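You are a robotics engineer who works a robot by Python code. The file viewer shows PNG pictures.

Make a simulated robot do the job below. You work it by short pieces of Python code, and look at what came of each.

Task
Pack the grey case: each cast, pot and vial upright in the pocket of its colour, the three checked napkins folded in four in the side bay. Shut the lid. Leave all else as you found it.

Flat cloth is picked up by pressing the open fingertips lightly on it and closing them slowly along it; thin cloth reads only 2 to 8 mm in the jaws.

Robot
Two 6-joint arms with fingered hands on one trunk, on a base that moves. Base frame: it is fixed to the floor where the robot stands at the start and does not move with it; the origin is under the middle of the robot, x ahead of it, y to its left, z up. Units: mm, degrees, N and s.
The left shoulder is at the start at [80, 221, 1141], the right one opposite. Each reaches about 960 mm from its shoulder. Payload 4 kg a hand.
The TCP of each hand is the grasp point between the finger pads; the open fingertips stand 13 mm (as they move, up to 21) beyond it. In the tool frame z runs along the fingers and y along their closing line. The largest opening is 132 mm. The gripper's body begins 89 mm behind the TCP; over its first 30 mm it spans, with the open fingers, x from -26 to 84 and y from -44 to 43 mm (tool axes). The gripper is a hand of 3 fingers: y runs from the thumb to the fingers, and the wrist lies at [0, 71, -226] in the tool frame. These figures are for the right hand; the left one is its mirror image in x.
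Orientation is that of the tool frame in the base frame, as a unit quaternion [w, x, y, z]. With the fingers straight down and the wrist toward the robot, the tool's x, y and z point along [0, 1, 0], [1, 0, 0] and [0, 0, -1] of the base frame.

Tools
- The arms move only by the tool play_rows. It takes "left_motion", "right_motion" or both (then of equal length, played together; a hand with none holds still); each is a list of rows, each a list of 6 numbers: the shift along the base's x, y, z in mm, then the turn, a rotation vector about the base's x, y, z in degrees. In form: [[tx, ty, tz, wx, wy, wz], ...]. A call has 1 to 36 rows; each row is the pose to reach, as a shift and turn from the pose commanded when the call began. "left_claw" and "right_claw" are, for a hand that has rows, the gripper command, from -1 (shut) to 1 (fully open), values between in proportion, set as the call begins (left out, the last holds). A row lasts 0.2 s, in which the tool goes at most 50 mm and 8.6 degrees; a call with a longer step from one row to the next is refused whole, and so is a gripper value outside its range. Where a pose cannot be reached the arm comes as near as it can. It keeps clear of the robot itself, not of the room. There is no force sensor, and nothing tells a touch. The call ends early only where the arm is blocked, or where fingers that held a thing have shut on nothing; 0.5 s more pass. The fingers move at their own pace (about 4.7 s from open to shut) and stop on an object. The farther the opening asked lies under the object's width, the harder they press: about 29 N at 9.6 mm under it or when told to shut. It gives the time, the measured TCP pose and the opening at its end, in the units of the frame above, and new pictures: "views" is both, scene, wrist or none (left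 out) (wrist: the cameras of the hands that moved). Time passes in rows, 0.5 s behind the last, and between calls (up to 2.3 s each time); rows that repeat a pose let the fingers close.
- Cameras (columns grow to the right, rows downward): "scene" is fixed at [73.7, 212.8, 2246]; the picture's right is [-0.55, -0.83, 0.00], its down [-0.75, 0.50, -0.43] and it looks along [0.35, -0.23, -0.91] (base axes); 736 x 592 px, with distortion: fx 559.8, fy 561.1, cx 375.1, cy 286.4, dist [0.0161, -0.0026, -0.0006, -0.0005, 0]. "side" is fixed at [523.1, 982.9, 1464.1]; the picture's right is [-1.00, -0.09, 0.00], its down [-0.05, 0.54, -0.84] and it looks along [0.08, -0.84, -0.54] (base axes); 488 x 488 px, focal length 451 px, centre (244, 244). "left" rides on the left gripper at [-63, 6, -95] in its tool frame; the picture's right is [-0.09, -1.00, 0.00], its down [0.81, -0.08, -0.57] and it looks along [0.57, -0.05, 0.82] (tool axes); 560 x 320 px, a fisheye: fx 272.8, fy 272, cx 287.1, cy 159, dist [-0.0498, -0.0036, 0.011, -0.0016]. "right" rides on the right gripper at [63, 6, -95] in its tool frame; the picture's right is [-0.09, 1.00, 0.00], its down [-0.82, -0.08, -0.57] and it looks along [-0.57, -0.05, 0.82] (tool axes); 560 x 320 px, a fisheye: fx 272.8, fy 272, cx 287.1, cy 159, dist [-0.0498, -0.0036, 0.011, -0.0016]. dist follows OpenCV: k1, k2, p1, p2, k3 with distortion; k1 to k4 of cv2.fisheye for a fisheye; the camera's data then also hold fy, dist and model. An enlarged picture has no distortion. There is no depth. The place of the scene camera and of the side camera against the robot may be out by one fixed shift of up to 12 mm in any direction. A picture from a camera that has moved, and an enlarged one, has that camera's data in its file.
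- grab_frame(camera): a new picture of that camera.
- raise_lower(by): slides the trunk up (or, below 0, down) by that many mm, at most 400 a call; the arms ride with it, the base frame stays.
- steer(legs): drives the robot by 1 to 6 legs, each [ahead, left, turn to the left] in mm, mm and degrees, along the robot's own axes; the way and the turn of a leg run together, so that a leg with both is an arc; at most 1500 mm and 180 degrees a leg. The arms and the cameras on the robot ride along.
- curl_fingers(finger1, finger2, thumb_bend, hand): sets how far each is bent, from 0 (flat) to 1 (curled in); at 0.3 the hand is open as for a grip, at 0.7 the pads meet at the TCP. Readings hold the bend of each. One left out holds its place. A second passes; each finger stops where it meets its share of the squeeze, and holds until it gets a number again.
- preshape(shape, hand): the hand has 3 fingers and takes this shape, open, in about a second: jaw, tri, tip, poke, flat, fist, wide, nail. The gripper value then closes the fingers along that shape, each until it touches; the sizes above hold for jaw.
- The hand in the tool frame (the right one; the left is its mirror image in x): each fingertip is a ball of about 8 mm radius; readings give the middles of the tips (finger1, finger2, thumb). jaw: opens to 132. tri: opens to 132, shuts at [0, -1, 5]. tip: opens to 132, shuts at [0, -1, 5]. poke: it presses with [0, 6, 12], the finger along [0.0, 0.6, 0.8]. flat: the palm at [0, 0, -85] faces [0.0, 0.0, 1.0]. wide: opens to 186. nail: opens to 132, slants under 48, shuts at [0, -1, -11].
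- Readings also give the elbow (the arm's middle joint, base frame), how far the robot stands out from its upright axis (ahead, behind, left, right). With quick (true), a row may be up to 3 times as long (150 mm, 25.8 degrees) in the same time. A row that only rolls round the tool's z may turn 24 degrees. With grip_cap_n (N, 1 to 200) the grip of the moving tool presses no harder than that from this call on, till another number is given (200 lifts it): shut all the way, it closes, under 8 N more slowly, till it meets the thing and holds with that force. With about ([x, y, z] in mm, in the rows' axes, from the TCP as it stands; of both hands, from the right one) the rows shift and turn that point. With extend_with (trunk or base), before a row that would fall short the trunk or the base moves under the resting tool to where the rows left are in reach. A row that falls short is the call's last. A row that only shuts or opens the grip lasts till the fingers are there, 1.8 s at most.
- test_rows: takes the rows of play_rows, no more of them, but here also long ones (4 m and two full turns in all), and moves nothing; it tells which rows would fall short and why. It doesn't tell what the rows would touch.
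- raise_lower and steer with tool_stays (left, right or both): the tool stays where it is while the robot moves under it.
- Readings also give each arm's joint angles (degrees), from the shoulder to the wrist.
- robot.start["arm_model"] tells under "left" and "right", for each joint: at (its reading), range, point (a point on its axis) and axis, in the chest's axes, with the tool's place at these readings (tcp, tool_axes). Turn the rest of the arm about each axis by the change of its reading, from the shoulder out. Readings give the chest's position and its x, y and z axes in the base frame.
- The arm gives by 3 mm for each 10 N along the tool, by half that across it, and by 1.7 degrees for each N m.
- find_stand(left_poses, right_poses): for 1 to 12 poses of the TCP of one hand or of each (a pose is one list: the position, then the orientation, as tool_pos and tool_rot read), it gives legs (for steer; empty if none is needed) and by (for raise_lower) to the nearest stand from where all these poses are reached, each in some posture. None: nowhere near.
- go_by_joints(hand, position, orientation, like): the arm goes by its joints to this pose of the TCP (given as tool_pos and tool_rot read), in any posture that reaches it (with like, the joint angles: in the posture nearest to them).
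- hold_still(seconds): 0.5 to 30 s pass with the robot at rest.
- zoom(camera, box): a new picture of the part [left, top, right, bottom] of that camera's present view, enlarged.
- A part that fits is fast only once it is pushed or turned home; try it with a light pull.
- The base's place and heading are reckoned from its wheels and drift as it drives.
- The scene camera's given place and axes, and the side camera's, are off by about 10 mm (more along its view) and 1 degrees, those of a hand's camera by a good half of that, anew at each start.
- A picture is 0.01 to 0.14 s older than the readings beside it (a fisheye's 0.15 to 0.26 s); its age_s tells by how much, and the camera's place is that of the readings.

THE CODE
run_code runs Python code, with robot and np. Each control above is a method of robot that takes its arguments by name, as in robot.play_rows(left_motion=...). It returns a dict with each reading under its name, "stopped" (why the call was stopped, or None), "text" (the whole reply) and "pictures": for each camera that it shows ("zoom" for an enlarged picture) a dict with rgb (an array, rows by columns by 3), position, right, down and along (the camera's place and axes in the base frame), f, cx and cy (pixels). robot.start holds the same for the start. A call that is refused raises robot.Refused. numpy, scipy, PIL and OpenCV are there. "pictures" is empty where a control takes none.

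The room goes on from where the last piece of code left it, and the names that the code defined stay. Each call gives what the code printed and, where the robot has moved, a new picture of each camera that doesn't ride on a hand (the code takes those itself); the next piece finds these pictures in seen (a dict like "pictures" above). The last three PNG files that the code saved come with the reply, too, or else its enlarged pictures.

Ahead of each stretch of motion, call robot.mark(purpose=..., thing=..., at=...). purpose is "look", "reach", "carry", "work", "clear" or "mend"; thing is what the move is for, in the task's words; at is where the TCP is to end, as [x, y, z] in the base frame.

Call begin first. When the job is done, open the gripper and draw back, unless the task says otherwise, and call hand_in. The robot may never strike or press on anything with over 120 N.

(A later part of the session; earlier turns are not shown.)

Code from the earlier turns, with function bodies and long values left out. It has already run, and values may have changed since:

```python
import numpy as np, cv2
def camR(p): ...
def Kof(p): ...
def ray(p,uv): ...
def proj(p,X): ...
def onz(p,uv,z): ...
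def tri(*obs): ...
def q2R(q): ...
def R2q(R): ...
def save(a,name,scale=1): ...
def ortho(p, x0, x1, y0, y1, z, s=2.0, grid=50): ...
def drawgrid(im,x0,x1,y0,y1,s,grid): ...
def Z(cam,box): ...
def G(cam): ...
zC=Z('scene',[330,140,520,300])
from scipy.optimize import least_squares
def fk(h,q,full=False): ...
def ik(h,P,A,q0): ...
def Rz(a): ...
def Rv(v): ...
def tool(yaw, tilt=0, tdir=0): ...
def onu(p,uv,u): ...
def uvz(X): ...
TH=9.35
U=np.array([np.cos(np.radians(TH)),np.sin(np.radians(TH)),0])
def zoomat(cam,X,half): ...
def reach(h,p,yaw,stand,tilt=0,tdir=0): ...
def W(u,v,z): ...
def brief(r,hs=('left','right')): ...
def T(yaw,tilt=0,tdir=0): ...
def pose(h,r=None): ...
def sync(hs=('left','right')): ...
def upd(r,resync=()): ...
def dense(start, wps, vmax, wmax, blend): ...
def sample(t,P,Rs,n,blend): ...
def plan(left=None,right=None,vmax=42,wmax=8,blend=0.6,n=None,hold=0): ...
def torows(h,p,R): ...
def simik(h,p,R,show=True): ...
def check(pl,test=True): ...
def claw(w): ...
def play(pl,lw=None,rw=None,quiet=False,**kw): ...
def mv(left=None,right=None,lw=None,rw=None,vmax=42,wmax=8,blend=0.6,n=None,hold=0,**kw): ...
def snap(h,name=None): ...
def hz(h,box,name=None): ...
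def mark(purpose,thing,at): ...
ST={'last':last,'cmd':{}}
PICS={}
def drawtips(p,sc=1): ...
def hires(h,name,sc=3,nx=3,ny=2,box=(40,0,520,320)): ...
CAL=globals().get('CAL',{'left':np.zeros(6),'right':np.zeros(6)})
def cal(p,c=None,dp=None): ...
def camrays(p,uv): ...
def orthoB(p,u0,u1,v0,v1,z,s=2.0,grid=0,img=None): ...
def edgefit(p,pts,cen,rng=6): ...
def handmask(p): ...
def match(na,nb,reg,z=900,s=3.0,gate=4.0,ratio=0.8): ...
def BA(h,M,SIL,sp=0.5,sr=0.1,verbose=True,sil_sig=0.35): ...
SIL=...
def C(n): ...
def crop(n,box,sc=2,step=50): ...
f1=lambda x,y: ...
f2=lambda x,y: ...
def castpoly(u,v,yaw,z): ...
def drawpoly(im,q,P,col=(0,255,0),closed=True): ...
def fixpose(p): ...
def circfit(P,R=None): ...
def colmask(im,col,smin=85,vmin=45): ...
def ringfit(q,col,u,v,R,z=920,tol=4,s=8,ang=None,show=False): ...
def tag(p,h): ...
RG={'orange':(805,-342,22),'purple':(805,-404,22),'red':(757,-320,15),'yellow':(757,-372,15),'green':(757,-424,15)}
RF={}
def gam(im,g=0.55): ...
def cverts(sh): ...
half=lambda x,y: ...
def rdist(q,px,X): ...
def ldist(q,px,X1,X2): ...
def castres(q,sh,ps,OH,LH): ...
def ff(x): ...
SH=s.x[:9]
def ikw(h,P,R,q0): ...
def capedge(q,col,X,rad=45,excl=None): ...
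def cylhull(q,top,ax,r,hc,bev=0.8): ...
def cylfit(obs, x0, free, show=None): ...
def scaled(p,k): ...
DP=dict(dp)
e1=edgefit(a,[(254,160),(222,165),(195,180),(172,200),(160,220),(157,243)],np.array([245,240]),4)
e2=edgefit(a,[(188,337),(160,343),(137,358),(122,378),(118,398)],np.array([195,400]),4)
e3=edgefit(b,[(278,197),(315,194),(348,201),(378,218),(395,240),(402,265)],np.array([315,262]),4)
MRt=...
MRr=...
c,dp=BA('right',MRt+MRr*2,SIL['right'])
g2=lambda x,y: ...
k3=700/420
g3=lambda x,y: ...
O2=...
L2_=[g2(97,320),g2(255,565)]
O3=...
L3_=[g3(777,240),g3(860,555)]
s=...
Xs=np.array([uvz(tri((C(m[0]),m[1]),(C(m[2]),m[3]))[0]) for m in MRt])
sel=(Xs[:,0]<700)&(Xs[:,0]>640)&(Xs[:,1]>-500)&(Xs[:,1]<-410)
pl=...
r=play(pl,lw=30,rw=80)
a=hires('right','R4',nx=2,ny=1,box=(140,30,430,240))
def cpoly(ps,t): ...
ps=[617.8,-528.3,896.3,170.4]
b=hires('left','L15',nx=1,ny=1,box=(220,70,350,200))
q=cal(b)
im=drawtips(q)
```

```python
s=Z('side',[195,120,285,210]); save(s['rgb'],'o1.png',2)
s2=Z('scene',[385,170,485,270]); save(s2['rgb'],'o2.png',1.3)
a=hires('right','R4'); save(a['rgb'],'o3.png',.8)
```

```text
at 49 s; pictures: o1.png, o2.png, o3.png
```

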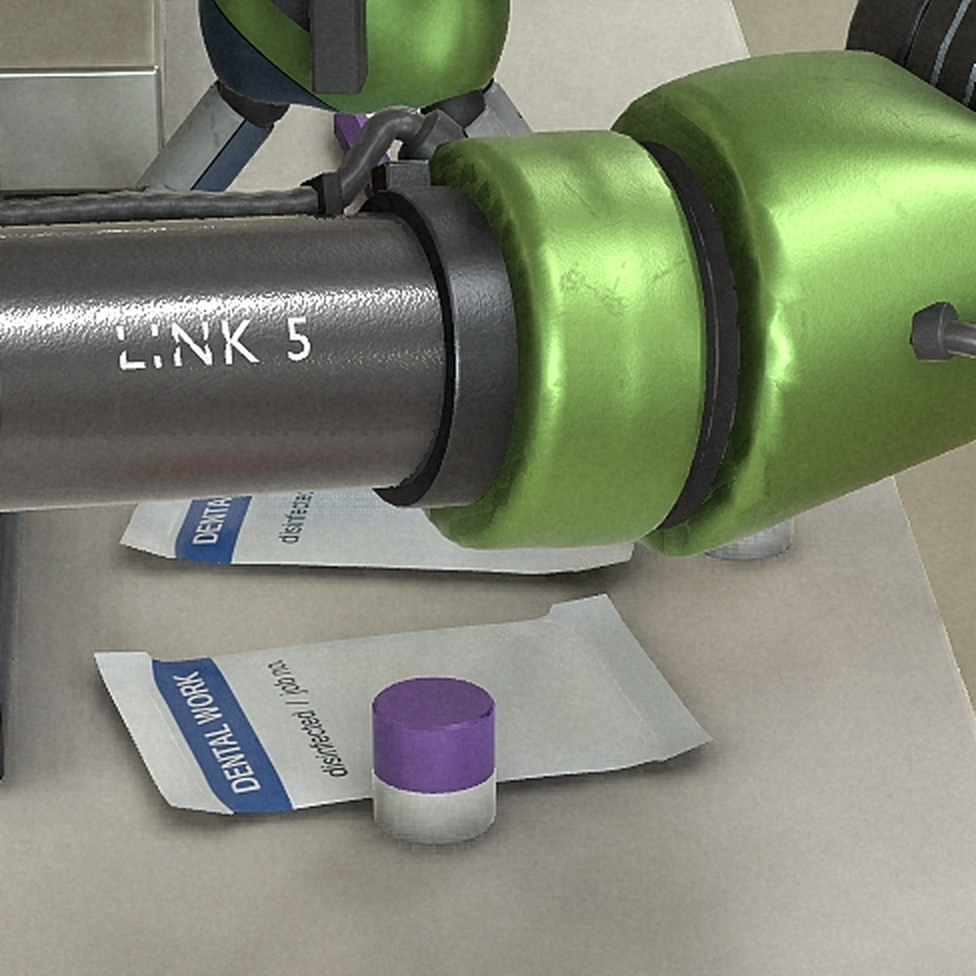

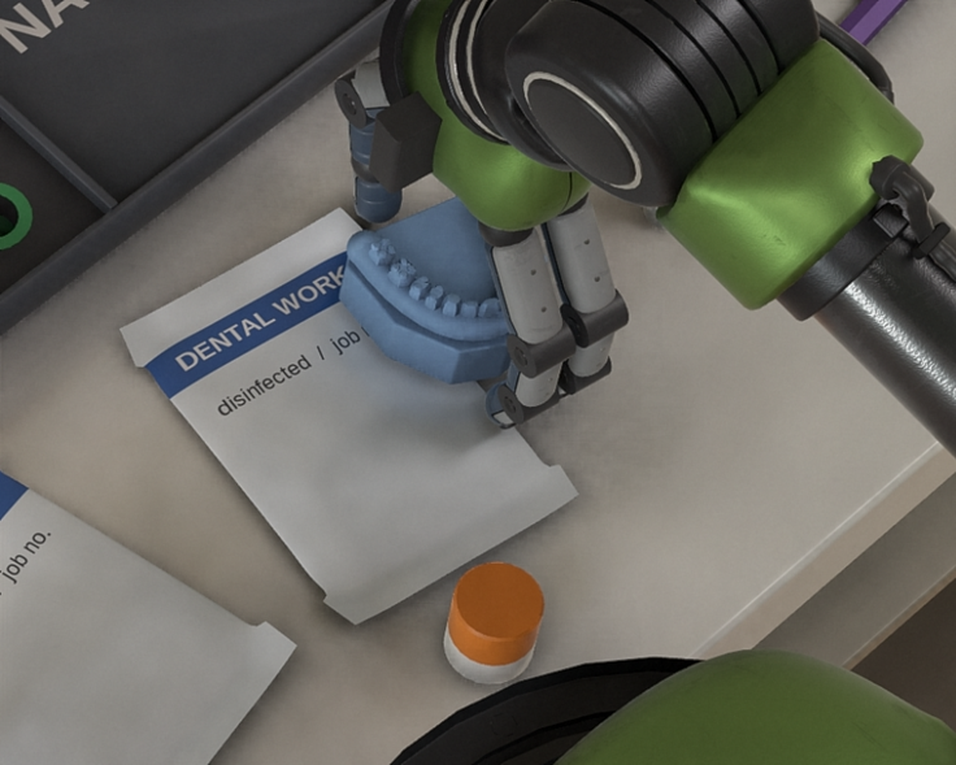

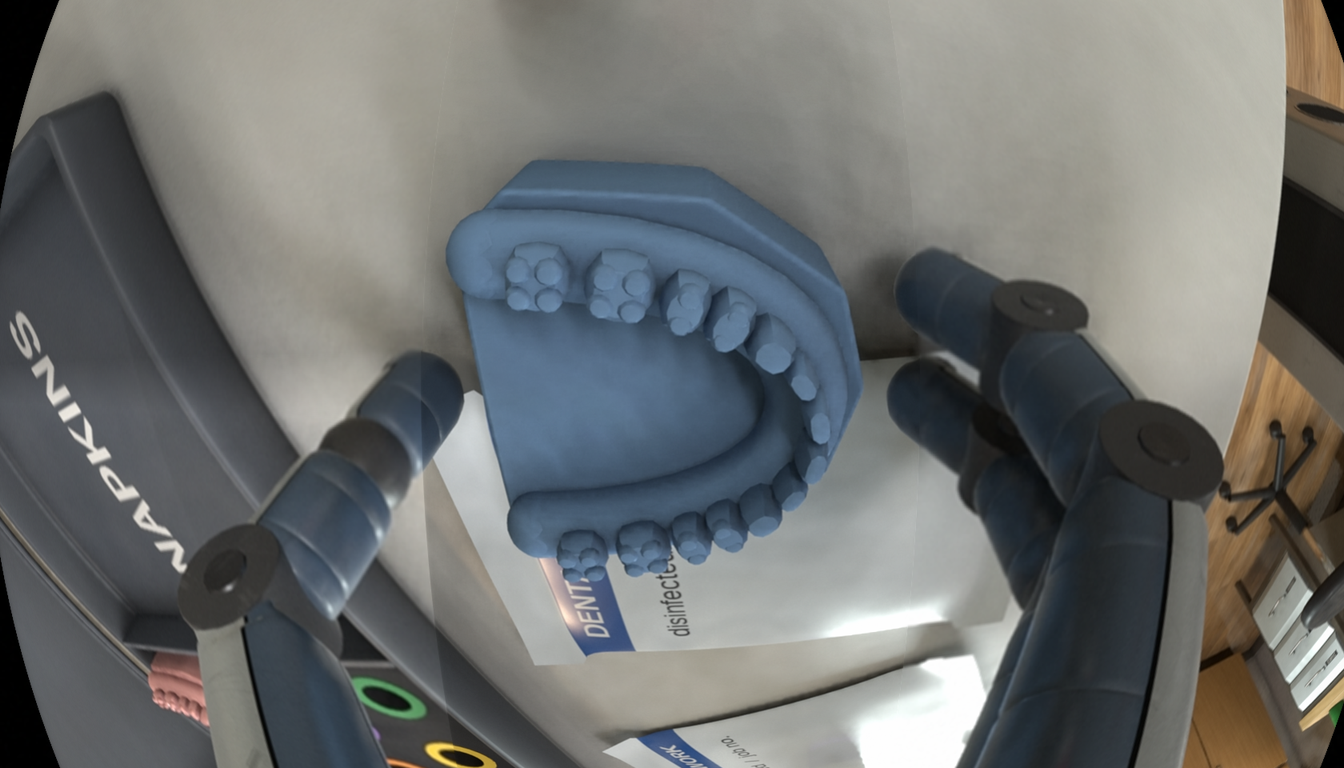

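```python
sc=Z('scene',[375,170,475,270])
ims=[orthoB(C('R3'),530,740,-590,-390,901,3,20),orthoB(cal(PICS['R4']),530,740,-590,-390,901,3,20)]
p=PICS['R4']
for im in ims:
    for t in p['tips']:
        X=uvz(p['tp']+p['tR']@t); cv2.circle(im,(int((-390-X[1])*3),int((740-X[0])*3)),24,(255,255,0),1)
save(np.hstack(ims),'o1.png',1.2)
save(np.hstack([orthoB(zC,540,750,-575,-375,901,3,20),orthoB(sc,540,750,-575,-375,901,3,20)]),'o2.png',1.2)
print([uvz(p['tp']+p['tR']@t) for t in p['tips']])
```

```text
[array([ 570.5, -532.7,  913.7]), array([ 574.1, -508.9,  913.1]), array([ 667.8, -538.2,  913.9])]
at 49 s; pictures: o1.png, o2.png
```

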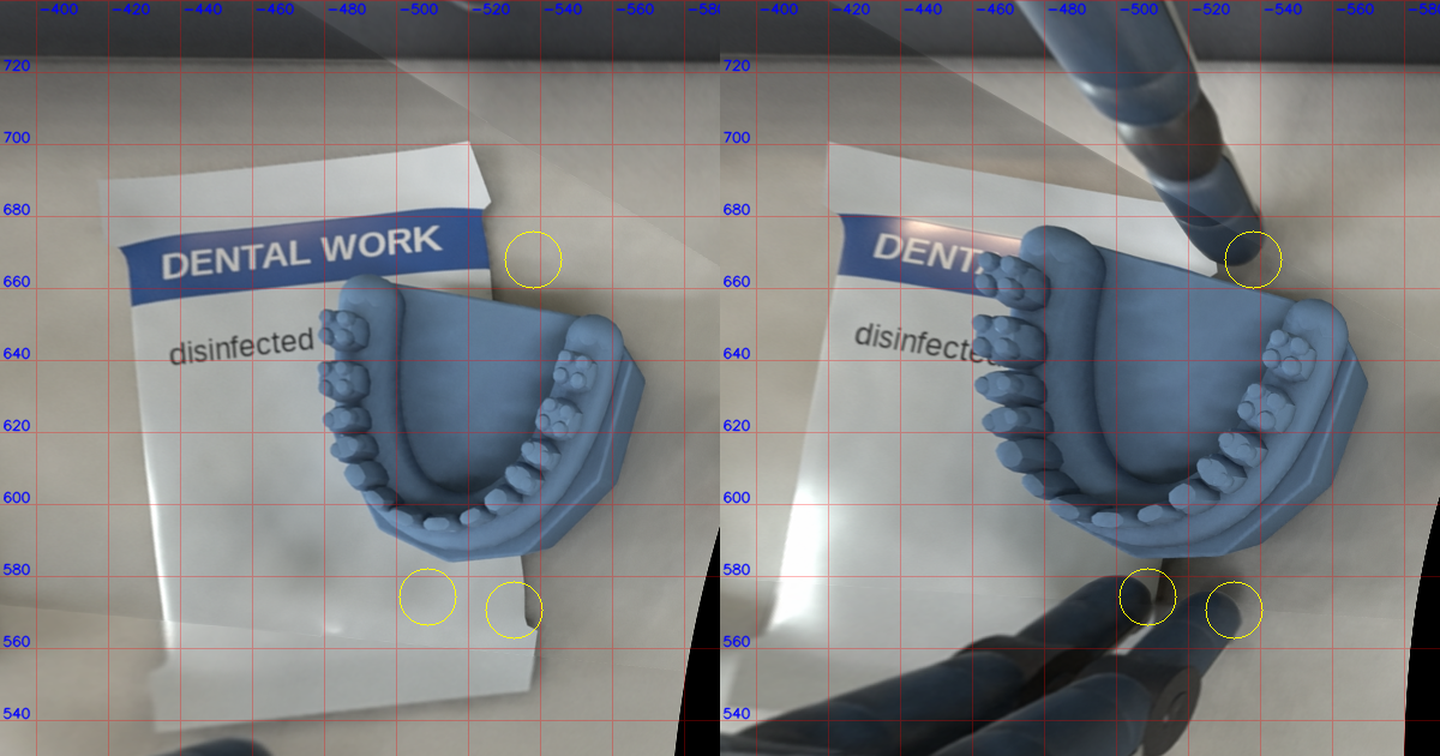

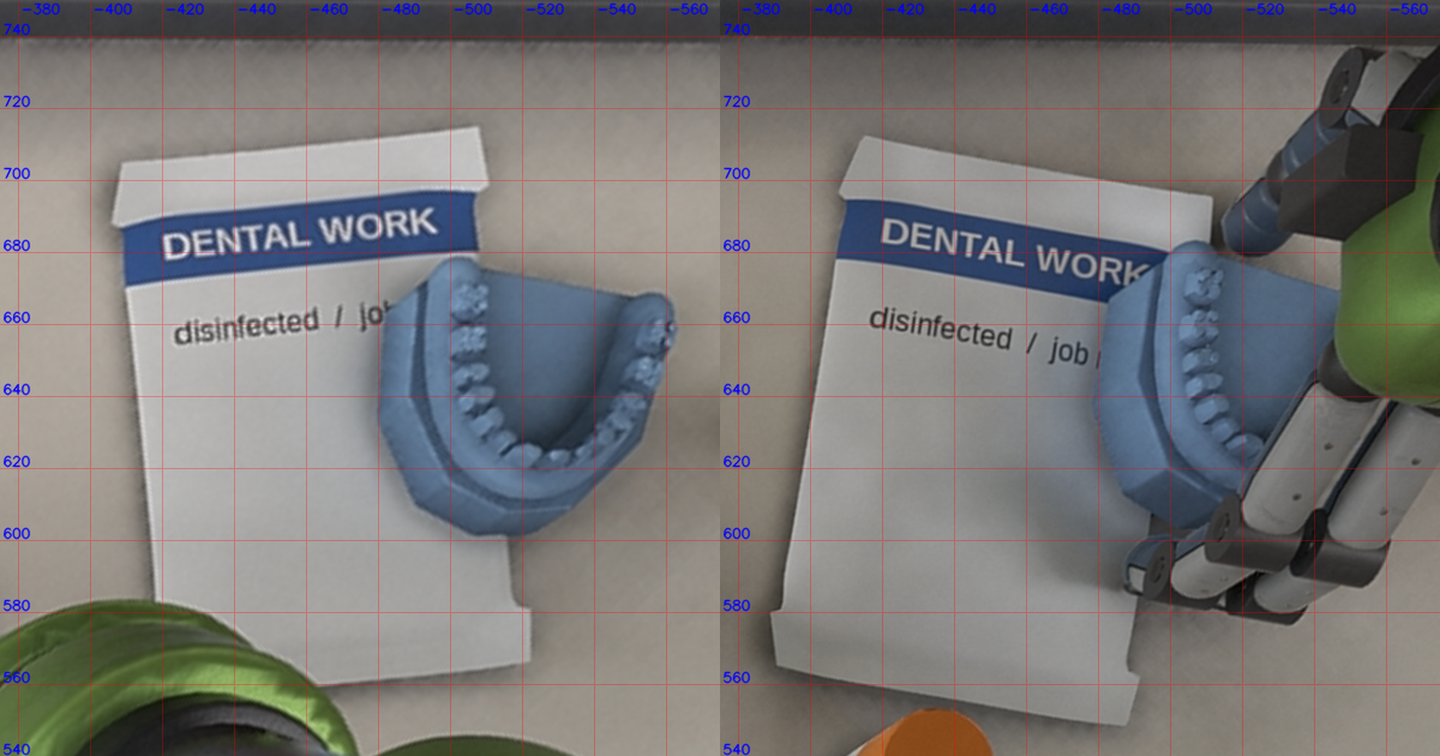

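```python
a=hz('right',[175,50,375,250],'Rz4'); save(gam(a['rgb'],.7),'o1.png',2)
b=hz('left',[230,70,350,190],'Lz15')
obs=[(cal(PICS[n]),capedge(cal(PICS[n]),'yellow',W(838,153,932),22)) for n in ('L13','L14','Lz15')]
print(cylfit(obs,[840,153,940,9,24,0,0],[0,1,2,3,4],'o2.png'))
x,e=cylfit(obs[2:],[840,153,939.5,9,23.6,0,0],[0,1,3,4]); print(x,e); p=PICS['Lz15']; print('in tool',(W(*x[:3])-p['tp'])@p['tR'])
x,e=cylfit(obs[2:],[840,153,939.5,9,23.6,0,0],[0,1,2,4]); print(x,e); print('in tool',(W(*x[:3])-p['tp'])@p['tR'])
```

```text
(array([839.9, 153.1, 939.9,   9. ,  23.5,   0. ,   0. ]), 0.08489374145811937)
[840.1 153.  939.5   9.1  23.5   0.    0. ] 0.033587391641976744
in tool [-0.2  2.7 -4.7]
[839.4 153.3 940.7   9.   23.3   0.    0. ] 0.033355287563954804
in tool [-0.9  2.8 -5.9]
at 49 s; pictures: o1.png, o2.png
```

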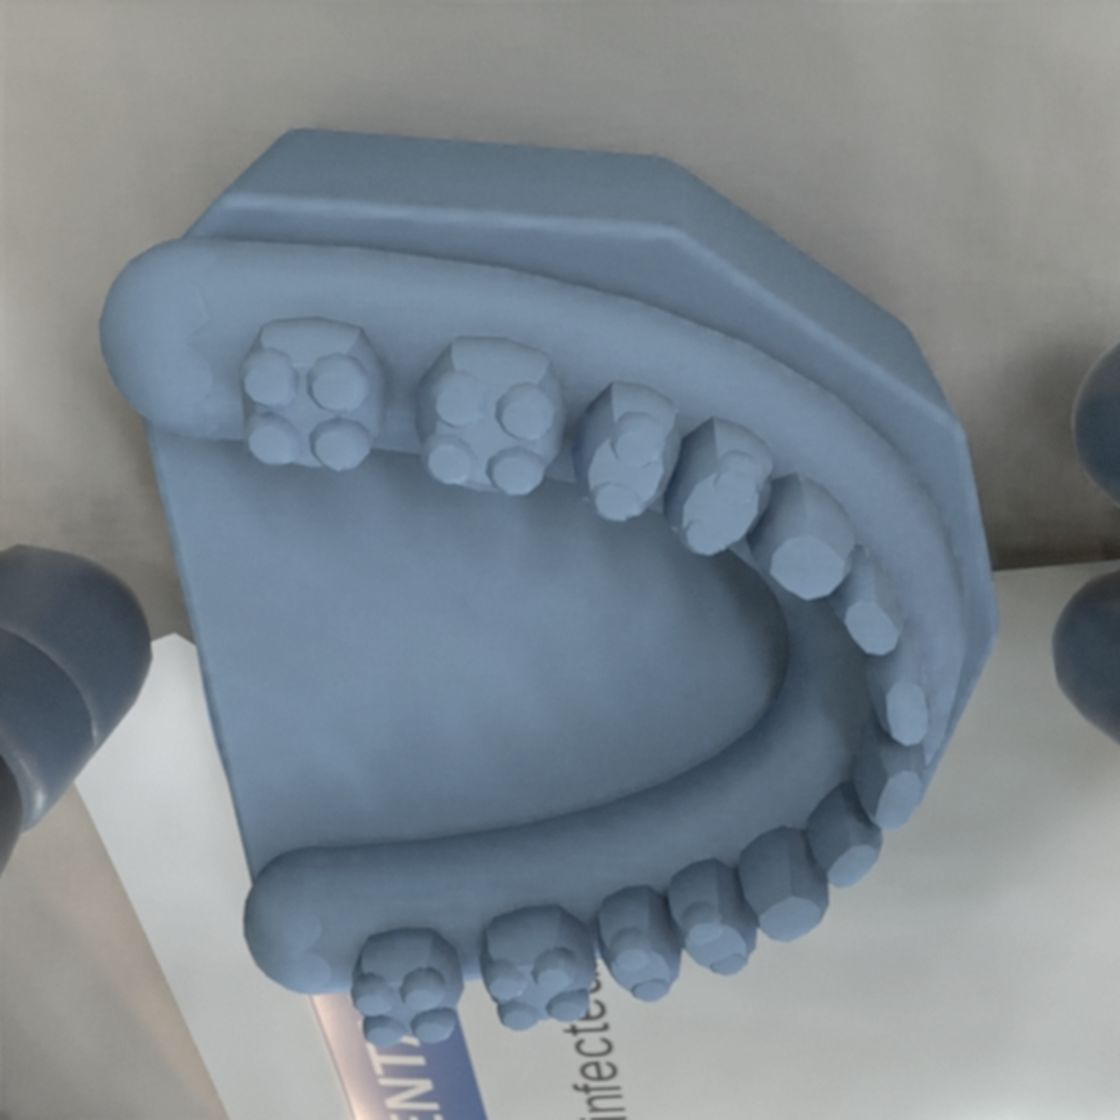

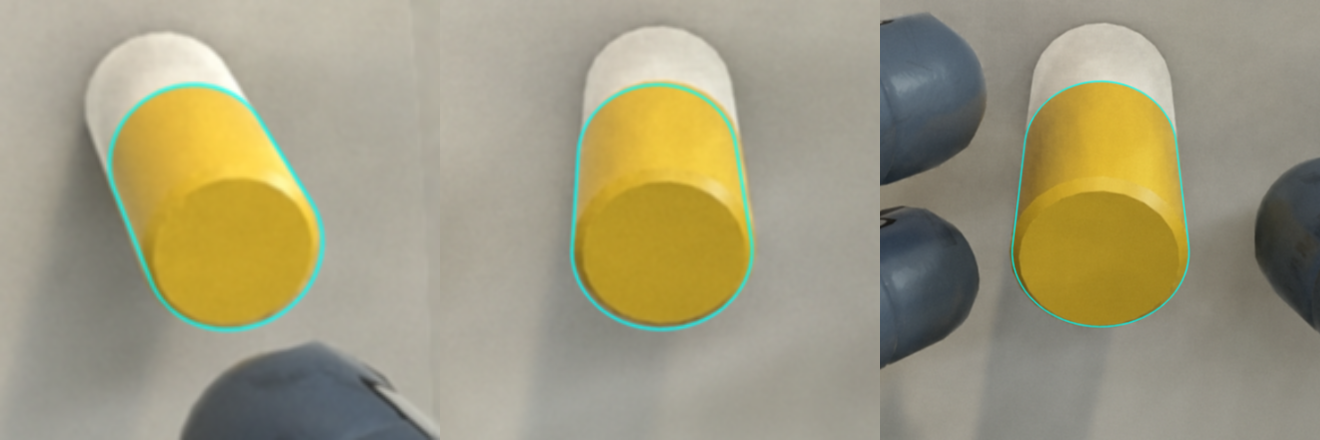

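```python
q=cal(PICS['Rz4'])
O=[('A2',0,half(294,128)),('B2',0,half(663,155)),('C2',0,half(908,327)),('B2',1,half(676,230)),('A2',1,half(230,200)),('C2',1,half(962,428)),('D',1,half(998,637))]; Lq=[half(148,430),half(253,870)]
for x0 in ([619,-528,896,166],[619,-528,896,166,0,0]):
    s=least_squares(lambda x:castres(q,SH,x,O,Lq),x0); print(s.x,round(np.sqrt(np.mean(s.fun**2)),2))
mark('reach','yellow vial',pose('left')[0])
r=mv(left=[ST['cmd']['left']],lw=0,grip_cap_n=6,n=2); print(r['left_fingertips'])
b=hz('left',[230,70,350,190],'Lz16'); save(drawtips(cal(b)),'o1.png',1.5)
s=Z('side',[100,240,170,310])
```

```text
[ 620.1 -529.2  899.7  165.4] 0.33
[ 620.  -528.6  900.2  165.9    2.     0.1] 0.26
t 50.1 stopped None base [214.7, -300.6, 10.0] chest z 1441.7
  left uvz [841.1 155.7 934.7] yaw -119.9 tilt 0.1 w 7.4 q [  19.   37.    0.   59.  -27.  -66. -135.]
  off cmd left [-0.4  0.3 -0.3] 0.18 deg
[[-12.3, 14.1, 5.5], [12.1, 12.3, 6.3], [0.2, -13.2, 3.9]]
at 50 s; pictures: scene, side, o1.png
```

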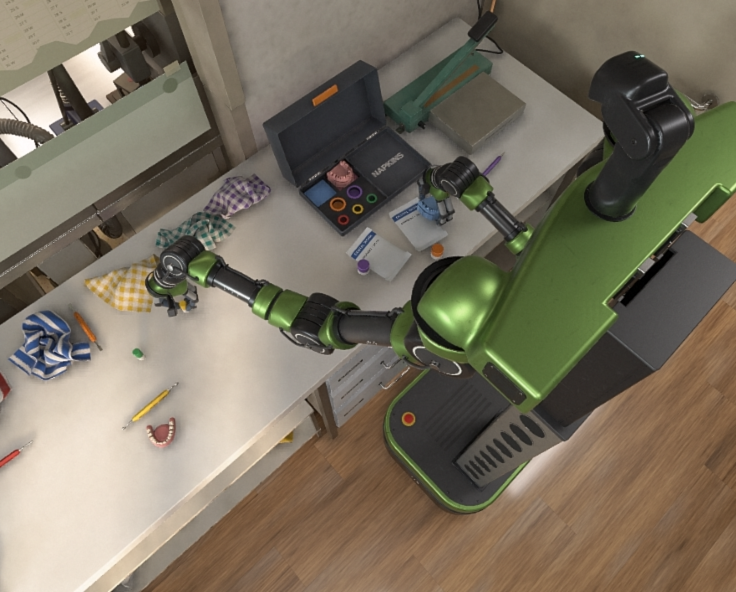

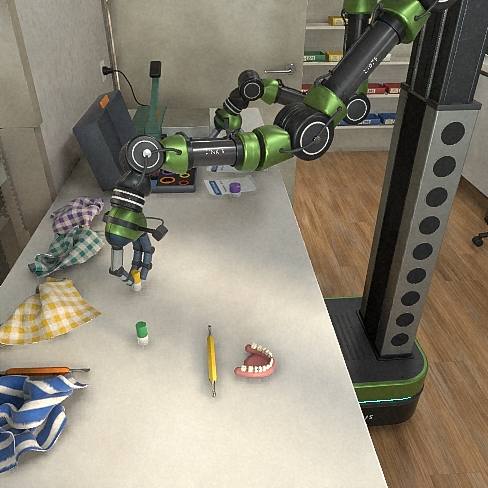

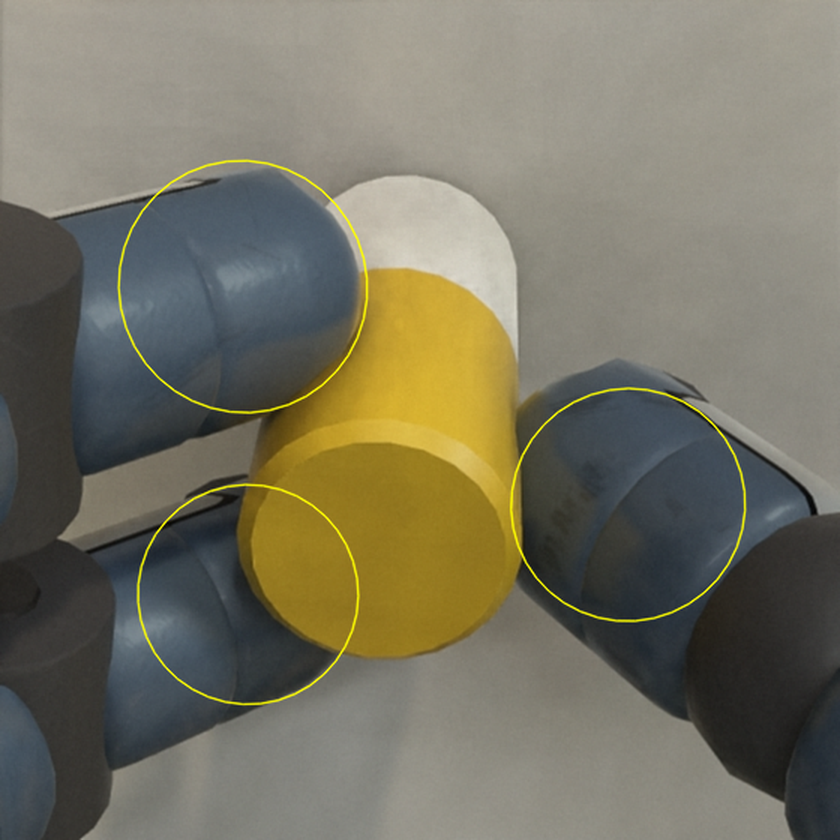

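```python
mark('reach','blue cast',W(621,-529,921))
r=mv(right=[(W(621.0,-528.8,921.0),T(166,0),3)],wmax=3)
r=mv(right=[ST['cmd']['right']],rw=0,grip_cap_n=12,n=2); print(r['right_fingertips'])
a=hz('right',[175,50,375,250],'Rz5'); save(gam(drawtips(cal(a)),.7),'o1.png',2)
```

```text
t 51.2 stopped None base [214.7, -300.6, 10.0] chest z 1441.7
  right uvz [ 621.  -528.9  920.8] yaw 166.0 tilt 0.1 w 79.4 q [  -7.  -10.    0.  120.  -14.  -72. -159.]
  off cmd right [ 0.  -0.1 -0.2] 0.12 deg
t 52.8 stopped None base [214.7, -300.6, 10.0] chest z 1441.7
  right uvz [ 621.1 -528.9  920.4] yaw 166.0 tilt 0.2 w 57.3 q [  -7.  -10.    0.  120.  -14.  -73. -159.]
  off cmd right [ 0.1 -0.1 -0.6] 0.16 deg
[[12.2, 38.3, 4.6], [-11.8, 36.9, 4.9], [0.5, -36.3, 3.5]]
at 53 s; pictures: scene, side, o1.png
```

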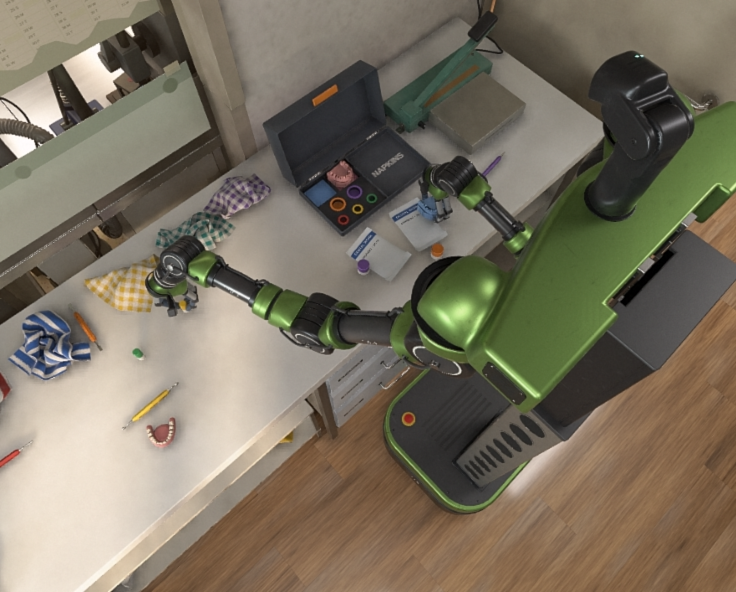

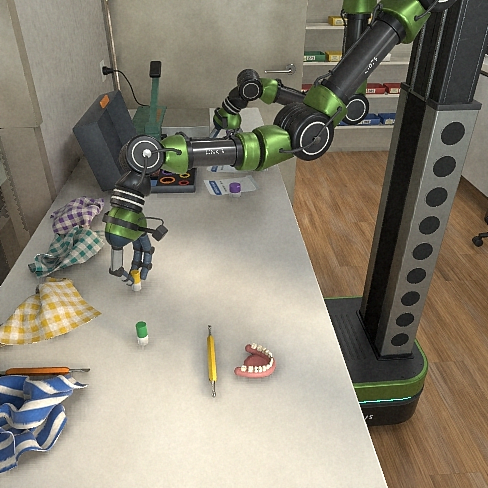

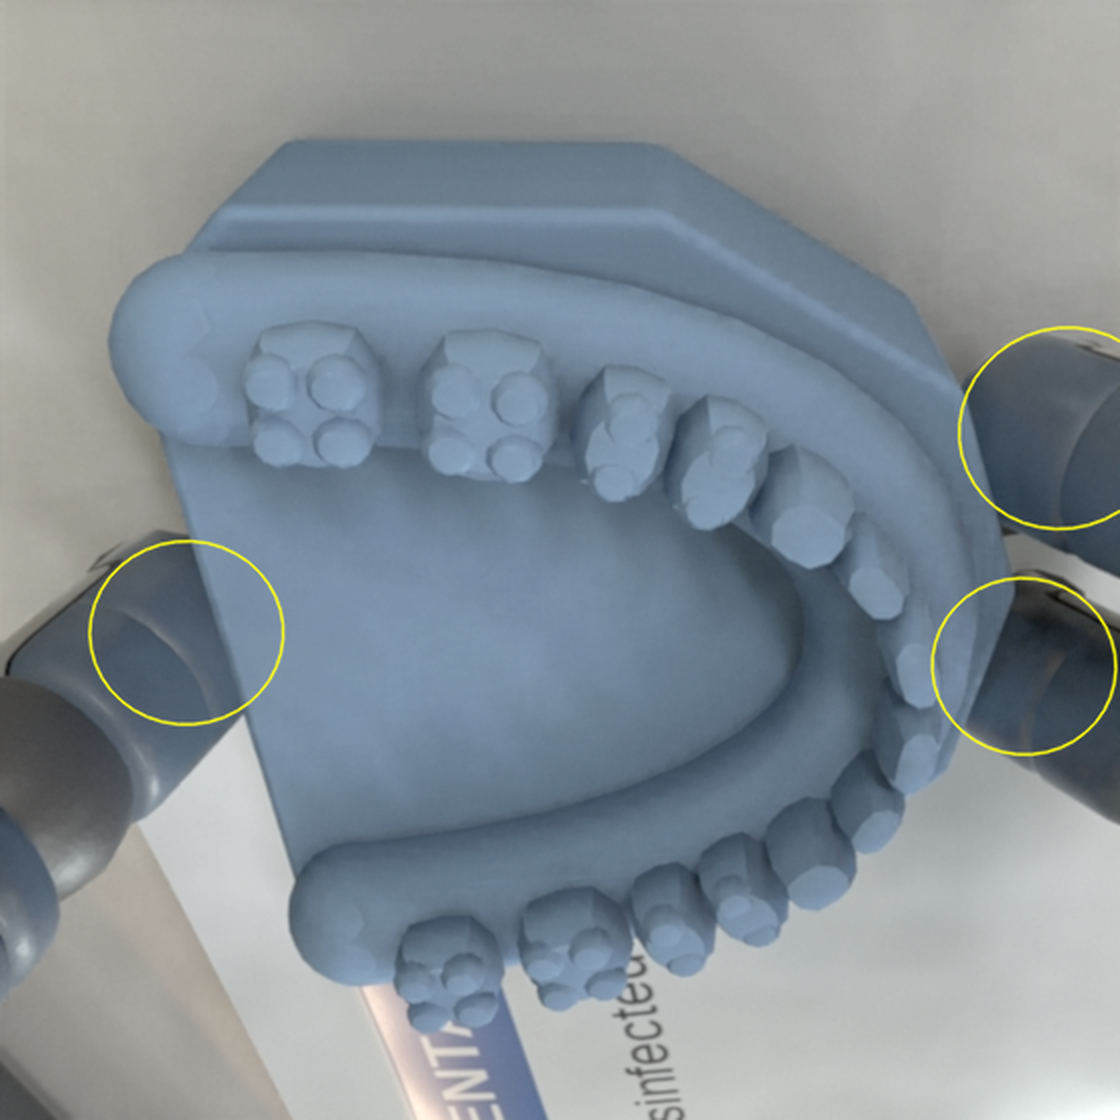

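```python
pl=plan(right=[(W(621,-529,950),T(166,0),12),(W(650,-505,985),T(168,0),25),(W(800,-400,990),T(178,0))],left=[(W(841.5,155.4,960),T(-120,0),12),(W(825,120,985),T(-122,0),25),(W(790,30,990),T(-130,0))]); check(pl,False)
mark('carry','blue cast',W(873,-331,940))
r=play(pl); a=hires('right','R6'); a['held']=PICS['L5']['held']; save(a['rgb'],'o1.png',.75)
pl=plan(right=[(W(872,-333,968),T(180,0))],vmax=30); check(pl,False)
r=play(pl); a=hires('right','R7'); a['held']=PICS['L5']['held']; save(gam(a['rgb'],.7),'o2.png',.75)
a=hz('right',[175,50,375,250],'Rz7'); save(gam(a['rgb'],.7),'o3.png',2)
```

```text
left rows 9 maxerr 0 at 0 min [   9.   23.    0.   60.  -27.  -82. -143.] max [  19.   37.    0.   91.  -25.  -67. -136.] end [   9.   23.    0.   91.  -25.  -82. -143.]
right rows 9 maxerr 0 at 8 min [ -17.   -9.    0.   92.  -14.  -83. -162.] max [  -7.   23.    0.  123.  -13.  -74. -159.] end [ -17.   23.    0.   92.  -13.  -76. -162.]
t 55.2 stopped None base [214.7, -300.6, 10.0] chest z 1441.7
  left uvz [789.5  29.8 989.5] yaw -129.8 tilt 0.0 w 7.0 q [   9.   23.    0.   92.  -25.  -82. -143.]
  right uvz [ 799.8 -399.6  990. ] yaw 178.0 tilt 0.5 w 57.3 q [ -17.   22.    0.   92.  -13.  -77. -162.]
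  off cmd left [-0.5 -0.2 -0.5] 0.16 deg
  off cmd right [-0.2  0.4  0. ] 0.47 deg
right rows 4 maxerr 0 at 3 min [ -21.   26.    0.   65.  -15.  -74. -160.] max [ -18.   36.    0.   86.  -13.  -64. -157.] end [ -21.   36.    0.   65.  -15.  -64. -157.]
t 56.6 stopped None base [214.7, -300.6, 10.0] chest z 1441.7
  right uvz [ 871.7 -332.6  967.9] yaw -179.9 tilt 0.4 w 57.3 q [ -21.   36.    0.   66.  -15.  -65. -157.]
  off cmd right [-0.3  0.4 -0.1] 0.42 deg
at 57 s; pictures: scene, side, o1.png, o2.png, o3.png
```

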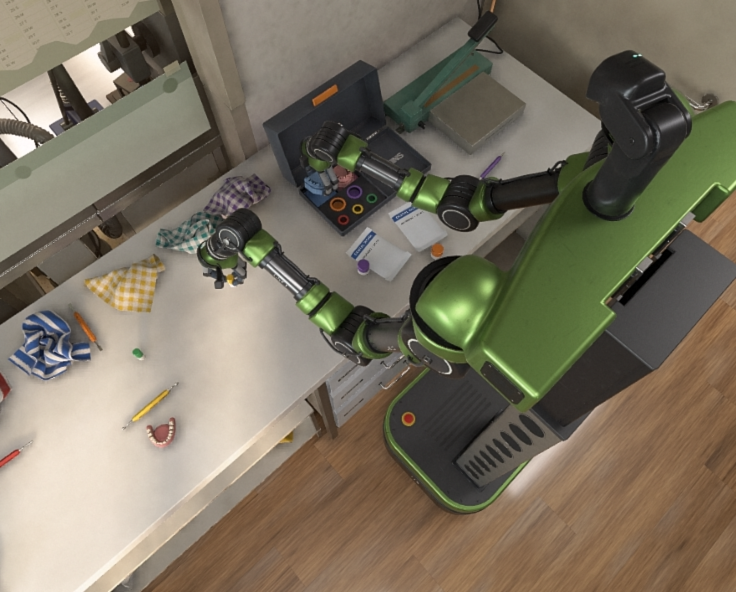

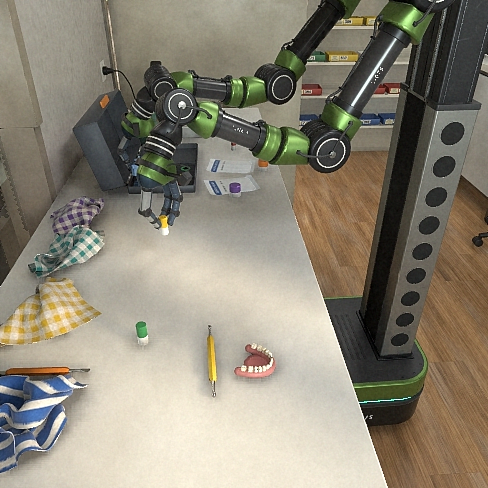

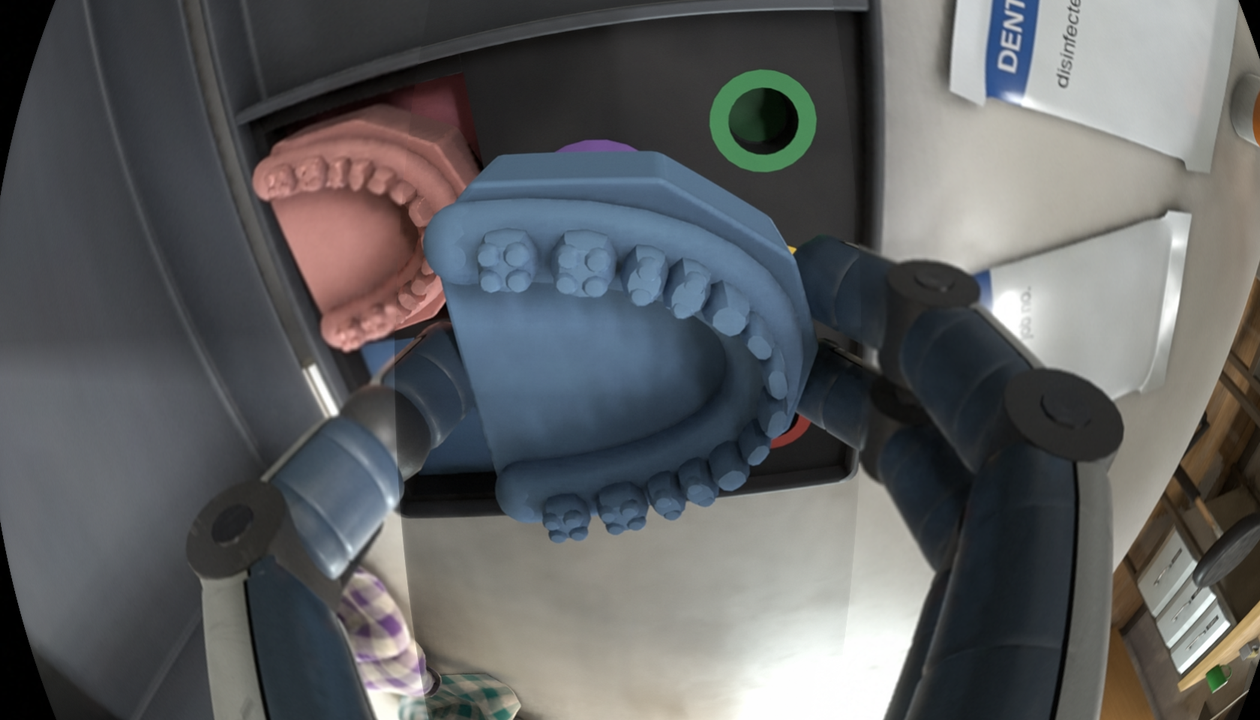

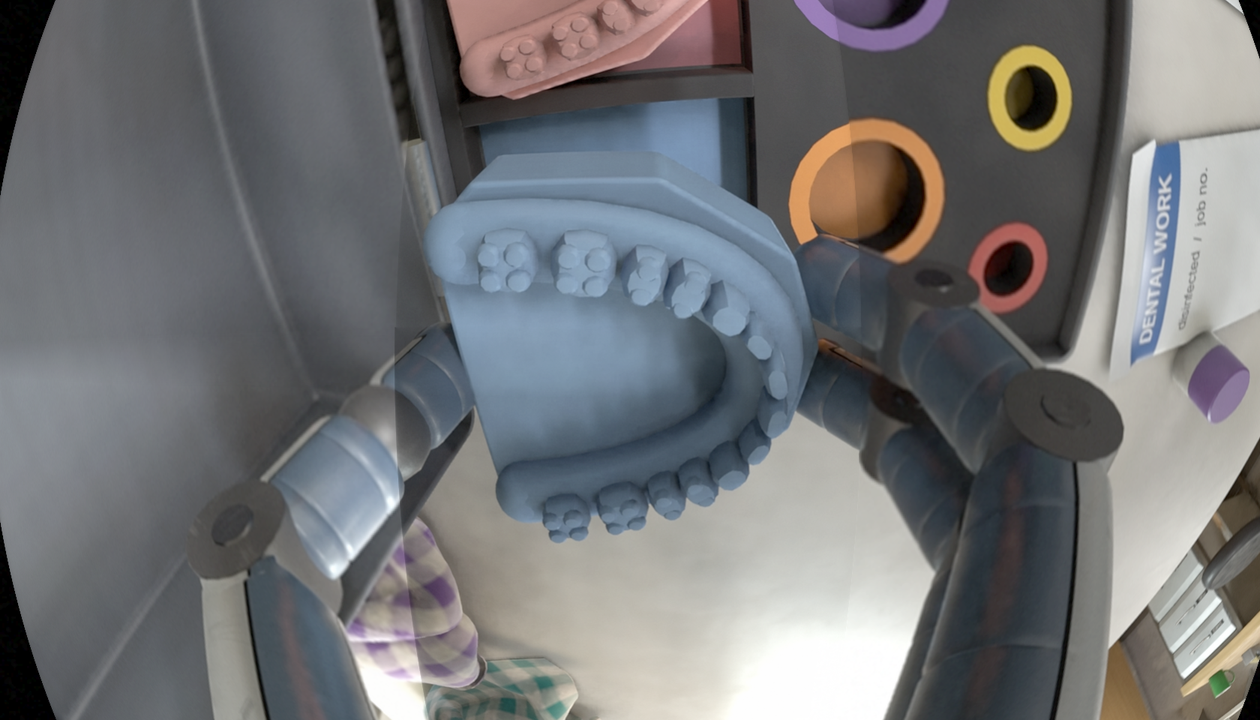

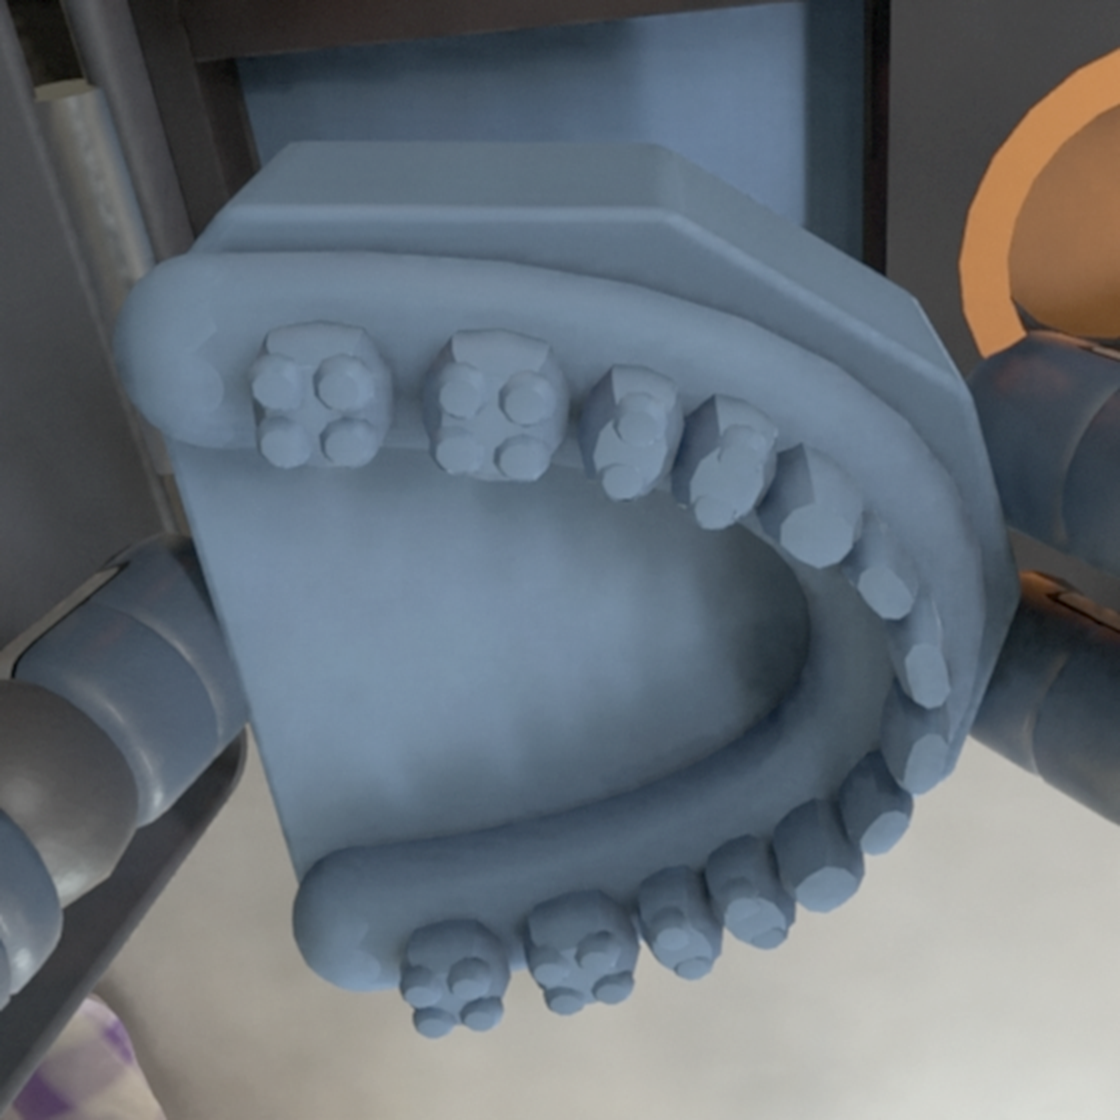

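```python
RG={'orange':(809,-339,22),'purple':(808,-401,22),'red':(761,-317,15),'yellow':(760,-370,15),'green':(760,-423,15)}
ST['dbg']=[]
for n,cols in (('R6',['green']),('R7',['orange','purple','yellow','red'])):
    for col in cols:
        f=ringfit(cal(PICS[n]),col,*RG[col],z=917,tol=7,show=True); RF[n,col]=f; print(n,col,np.round(f['uv'],2).tolist(),round(f['R'],2),f['n'])
save(np.hstack(ST['dbg']),'o1.png')
MR2=[(a_,RF[a_,col]['px'],b_,RF[b_,col]['px'],None) for a_ in ('R1','R2','R3') for b_,col in (('R6','green'),('R7','yellow'),('R7','red'),('R7','orange')) if RF[a_,col]['n']>40]
M67=[]
for x,y in (('R3','R7'),('R2','R7'),('R6','R7')):
    m=match(x,y,(480,960,-420,-200),901,3,gate=3); print(x,y,len(m),end=' | '); M67+=m
c,dp=BA('right',MRt[::2]+MRr*2+MR2*3+M67,SIL['right']); CAL['right']=c; DP.update(dp)
for m in MR2: X,e=tri((C(m[0]),m[1]),(C(m[2]),m[3])); print(m[0],m[2],uvz(X),np.round(e,2))
for n,cols in (('R6',['green']),('R7',['orange','purple','yellow','red'])):
    for col in cols:
        f=ringfit(cal(PICS[n]),col,*RG[col],z=917,tol=7); print(n,col,np.round(f['uv'],2).tolist(),round(f['R'],2),f['n'])
q=cal(PICS['Rz7'])
OB7=[('A2',0,half(296,142)),('B2',0,half(660,144)),('C2',0,half(916,298)),('B2',1,half(672,212)),('A2',1,half(230,211)),('C2',1,half(969,392)),('D',1,half(1021,596)),('C',1,half(951,776))]; LB7=[half(168,445),half(301,875)]
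for x0 in ([872,-333,948,180],[872,-333,948,180,0,0]):
    s=least_squares(lambda x:castres(q,SH,x,OB7,LB7),x0); print(s.x,round(np.sqrt(np.mean(s.fun**2)),2))
print(uvz(q['tp']),uvz(q['position']))
save(drawgrid(gam(orthoB(cal(PICS['R7']),820,935,-400,-300,917,8)),820,935,-400,-300,8,10),'o3.png')
```

```text
R6 green [760.32, -423.39] 15.1 90
R7 orange [809.1, -341.0] 22.24 68
R7 purple [808.91, -403.25] 22.05 34
R7 yellow [759.86, -371.84] 15.29 90
R7 red [760.04, -318.39] 15.52 66
R3 R7 61 | R2 R7 47 | R6 R7 0 | n 503 cal [0.78, 3.69, 3.64, -0.2, 0.15, 0.65] sd [0.42, 0.46, 0.38, 0.14, 0.14, 0.1] med mrad 0.21
 sil [[-0.2, -0.5, -0.3, -0.1, 0.0, 0.0], [0.2, 0.2, 0.2, 0.2, -0.3], [0.6, 0.2, -0.2, 0.3, -0.4, 0.2]]
 dp {'R1': [0.06, 0.17, -0.65, -0.05, 0.0, 0.1], 'R2': [-0.26, 0.13, 0.24, -0.04, 0.05, 0.12], 'R3': [0.39, -0.68, 0.18, 0.05, -0.04, -0.23], 'R6': [-0.1, -0.01, 0.02, -0.0, 0.01, -0.0], 'R7': [-0.09, 0.39, 0.21, 0.0, 0.03, -0.06]}
R1 R6 [ 759.9 -422.9  915.3] [0.1 0.1]
R1 R7 [ 759.5 -370.6  916.7] [0. 0.]
R1 R7 [ 760.1 -317.1  916.7] [0.2 0.2]
R1 R7 [ 808.9 -340.1  916.7] [0.1 0.1]
R2 R6 [ 759.9 -422.9  915.3] [0. 0.]
R2 R7 [ 759.3 -370.5  916.5] [0. 0.]
R2 R7 [ 760.1 -317.2  916.6] [0. 0.]
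R2 R7 [ 809.1 -340.4  916.9] [0.2 0.2]
R3 R6 [ 759.9 -422.9  915.5] [0. 0.]
R3 R7 [ 759.4 -370.6  916.5] [0. 0.]
R3 R7 [ 760.1 -317.2  916.5] [0. 0.]
R3 R7 [ 809.3 -340.5  916.9] [0.4 0.4]
R6 green [760.29, -423.33] 15.06 90
R7 orange [809.22, -340.85] 22.1 66
R7 purple [808.53, -402.87] 21.97 34
R7 yellow [760.03, -371.25] 15.2 89
R7 red [760.63, -318.17] 15.35 72
[ 869.9 -333.1  948.4  178.9] 0.4
[ 869.7 -332.3  948.6  179.5    2.9    0.9] 0.22
[ 871.7 -332.6  967.9] [ 862.9 -397.1 1059.3]
at 57 s; pictures: o1.png, o3.png
```

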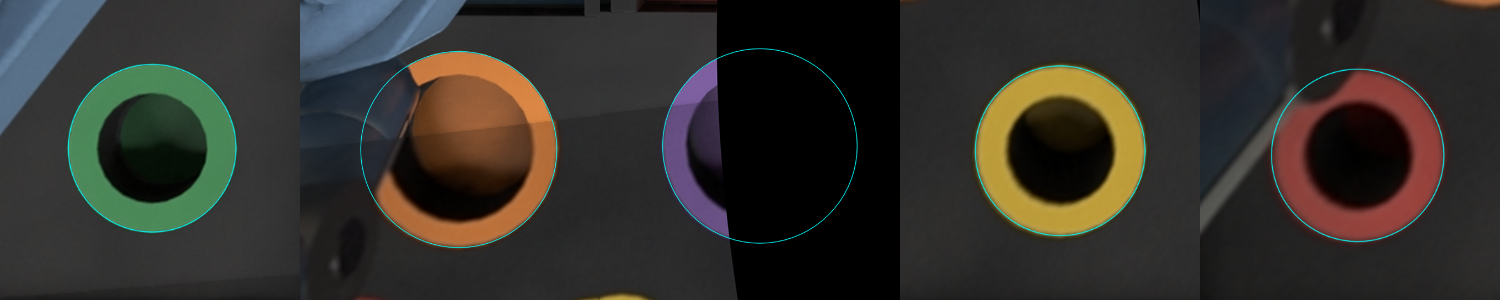

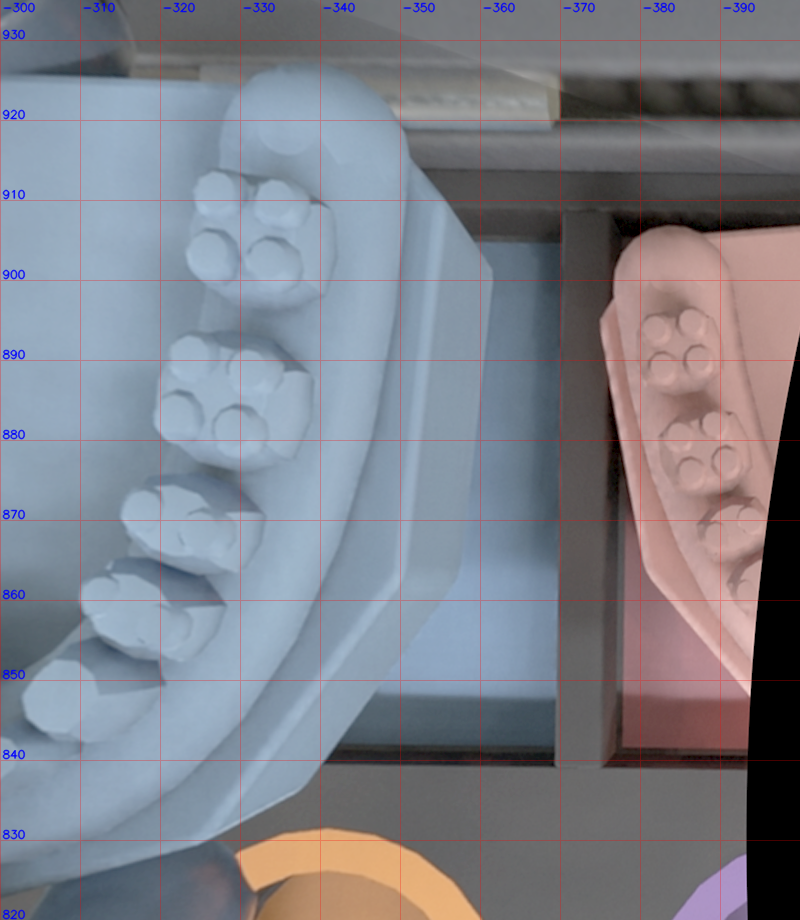

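```python
Rb=Rv(U*-3)@T(180,0)
r=mv(right=[(W(876.2,-331.0,955),Rb,8),(W(876.2,-331.0,940.6),Rb,6)])
a=hires('right','R8',nx=2,ny=1,box=(130,0,440,200)); q=cal(a)
save(drawgrid(gam(orthoB(q,820,935,-400,-300,917,8)),820,935,-400,-300,8,10),'o3.png')
a=hz('right',[175,50,375,250],'Rz8'); q=cal(a)
s=least_squares(lambda x:castres(q,SH,x,OB7,LB7),[872,-333,921,180,0,0]); print(s.x, uvz(q['position']))
save(gam(Z('scene',[295,165,345,215])['rgb'],.7),'o1.png')
```

```text
t 58.7 stopped None base [214.7, -300.6, 10.0] chest z 1441.7
  right uvz [ 876.5 -331.   940.2] yaw 180.0 tilt 3.1 w 57.3 q [ -22.   38.    0.   59.  -19.  -61. -154.]
  off cmd right [ 0.3  0.  -0.4] 0.26 deg
[ 874.5 -331.7  920.9  179.5   -0.2    0.7] [ 867.4 -390.4 1035. ]
at 59 s; pictures: scene, side, o3.png, o1.png
```

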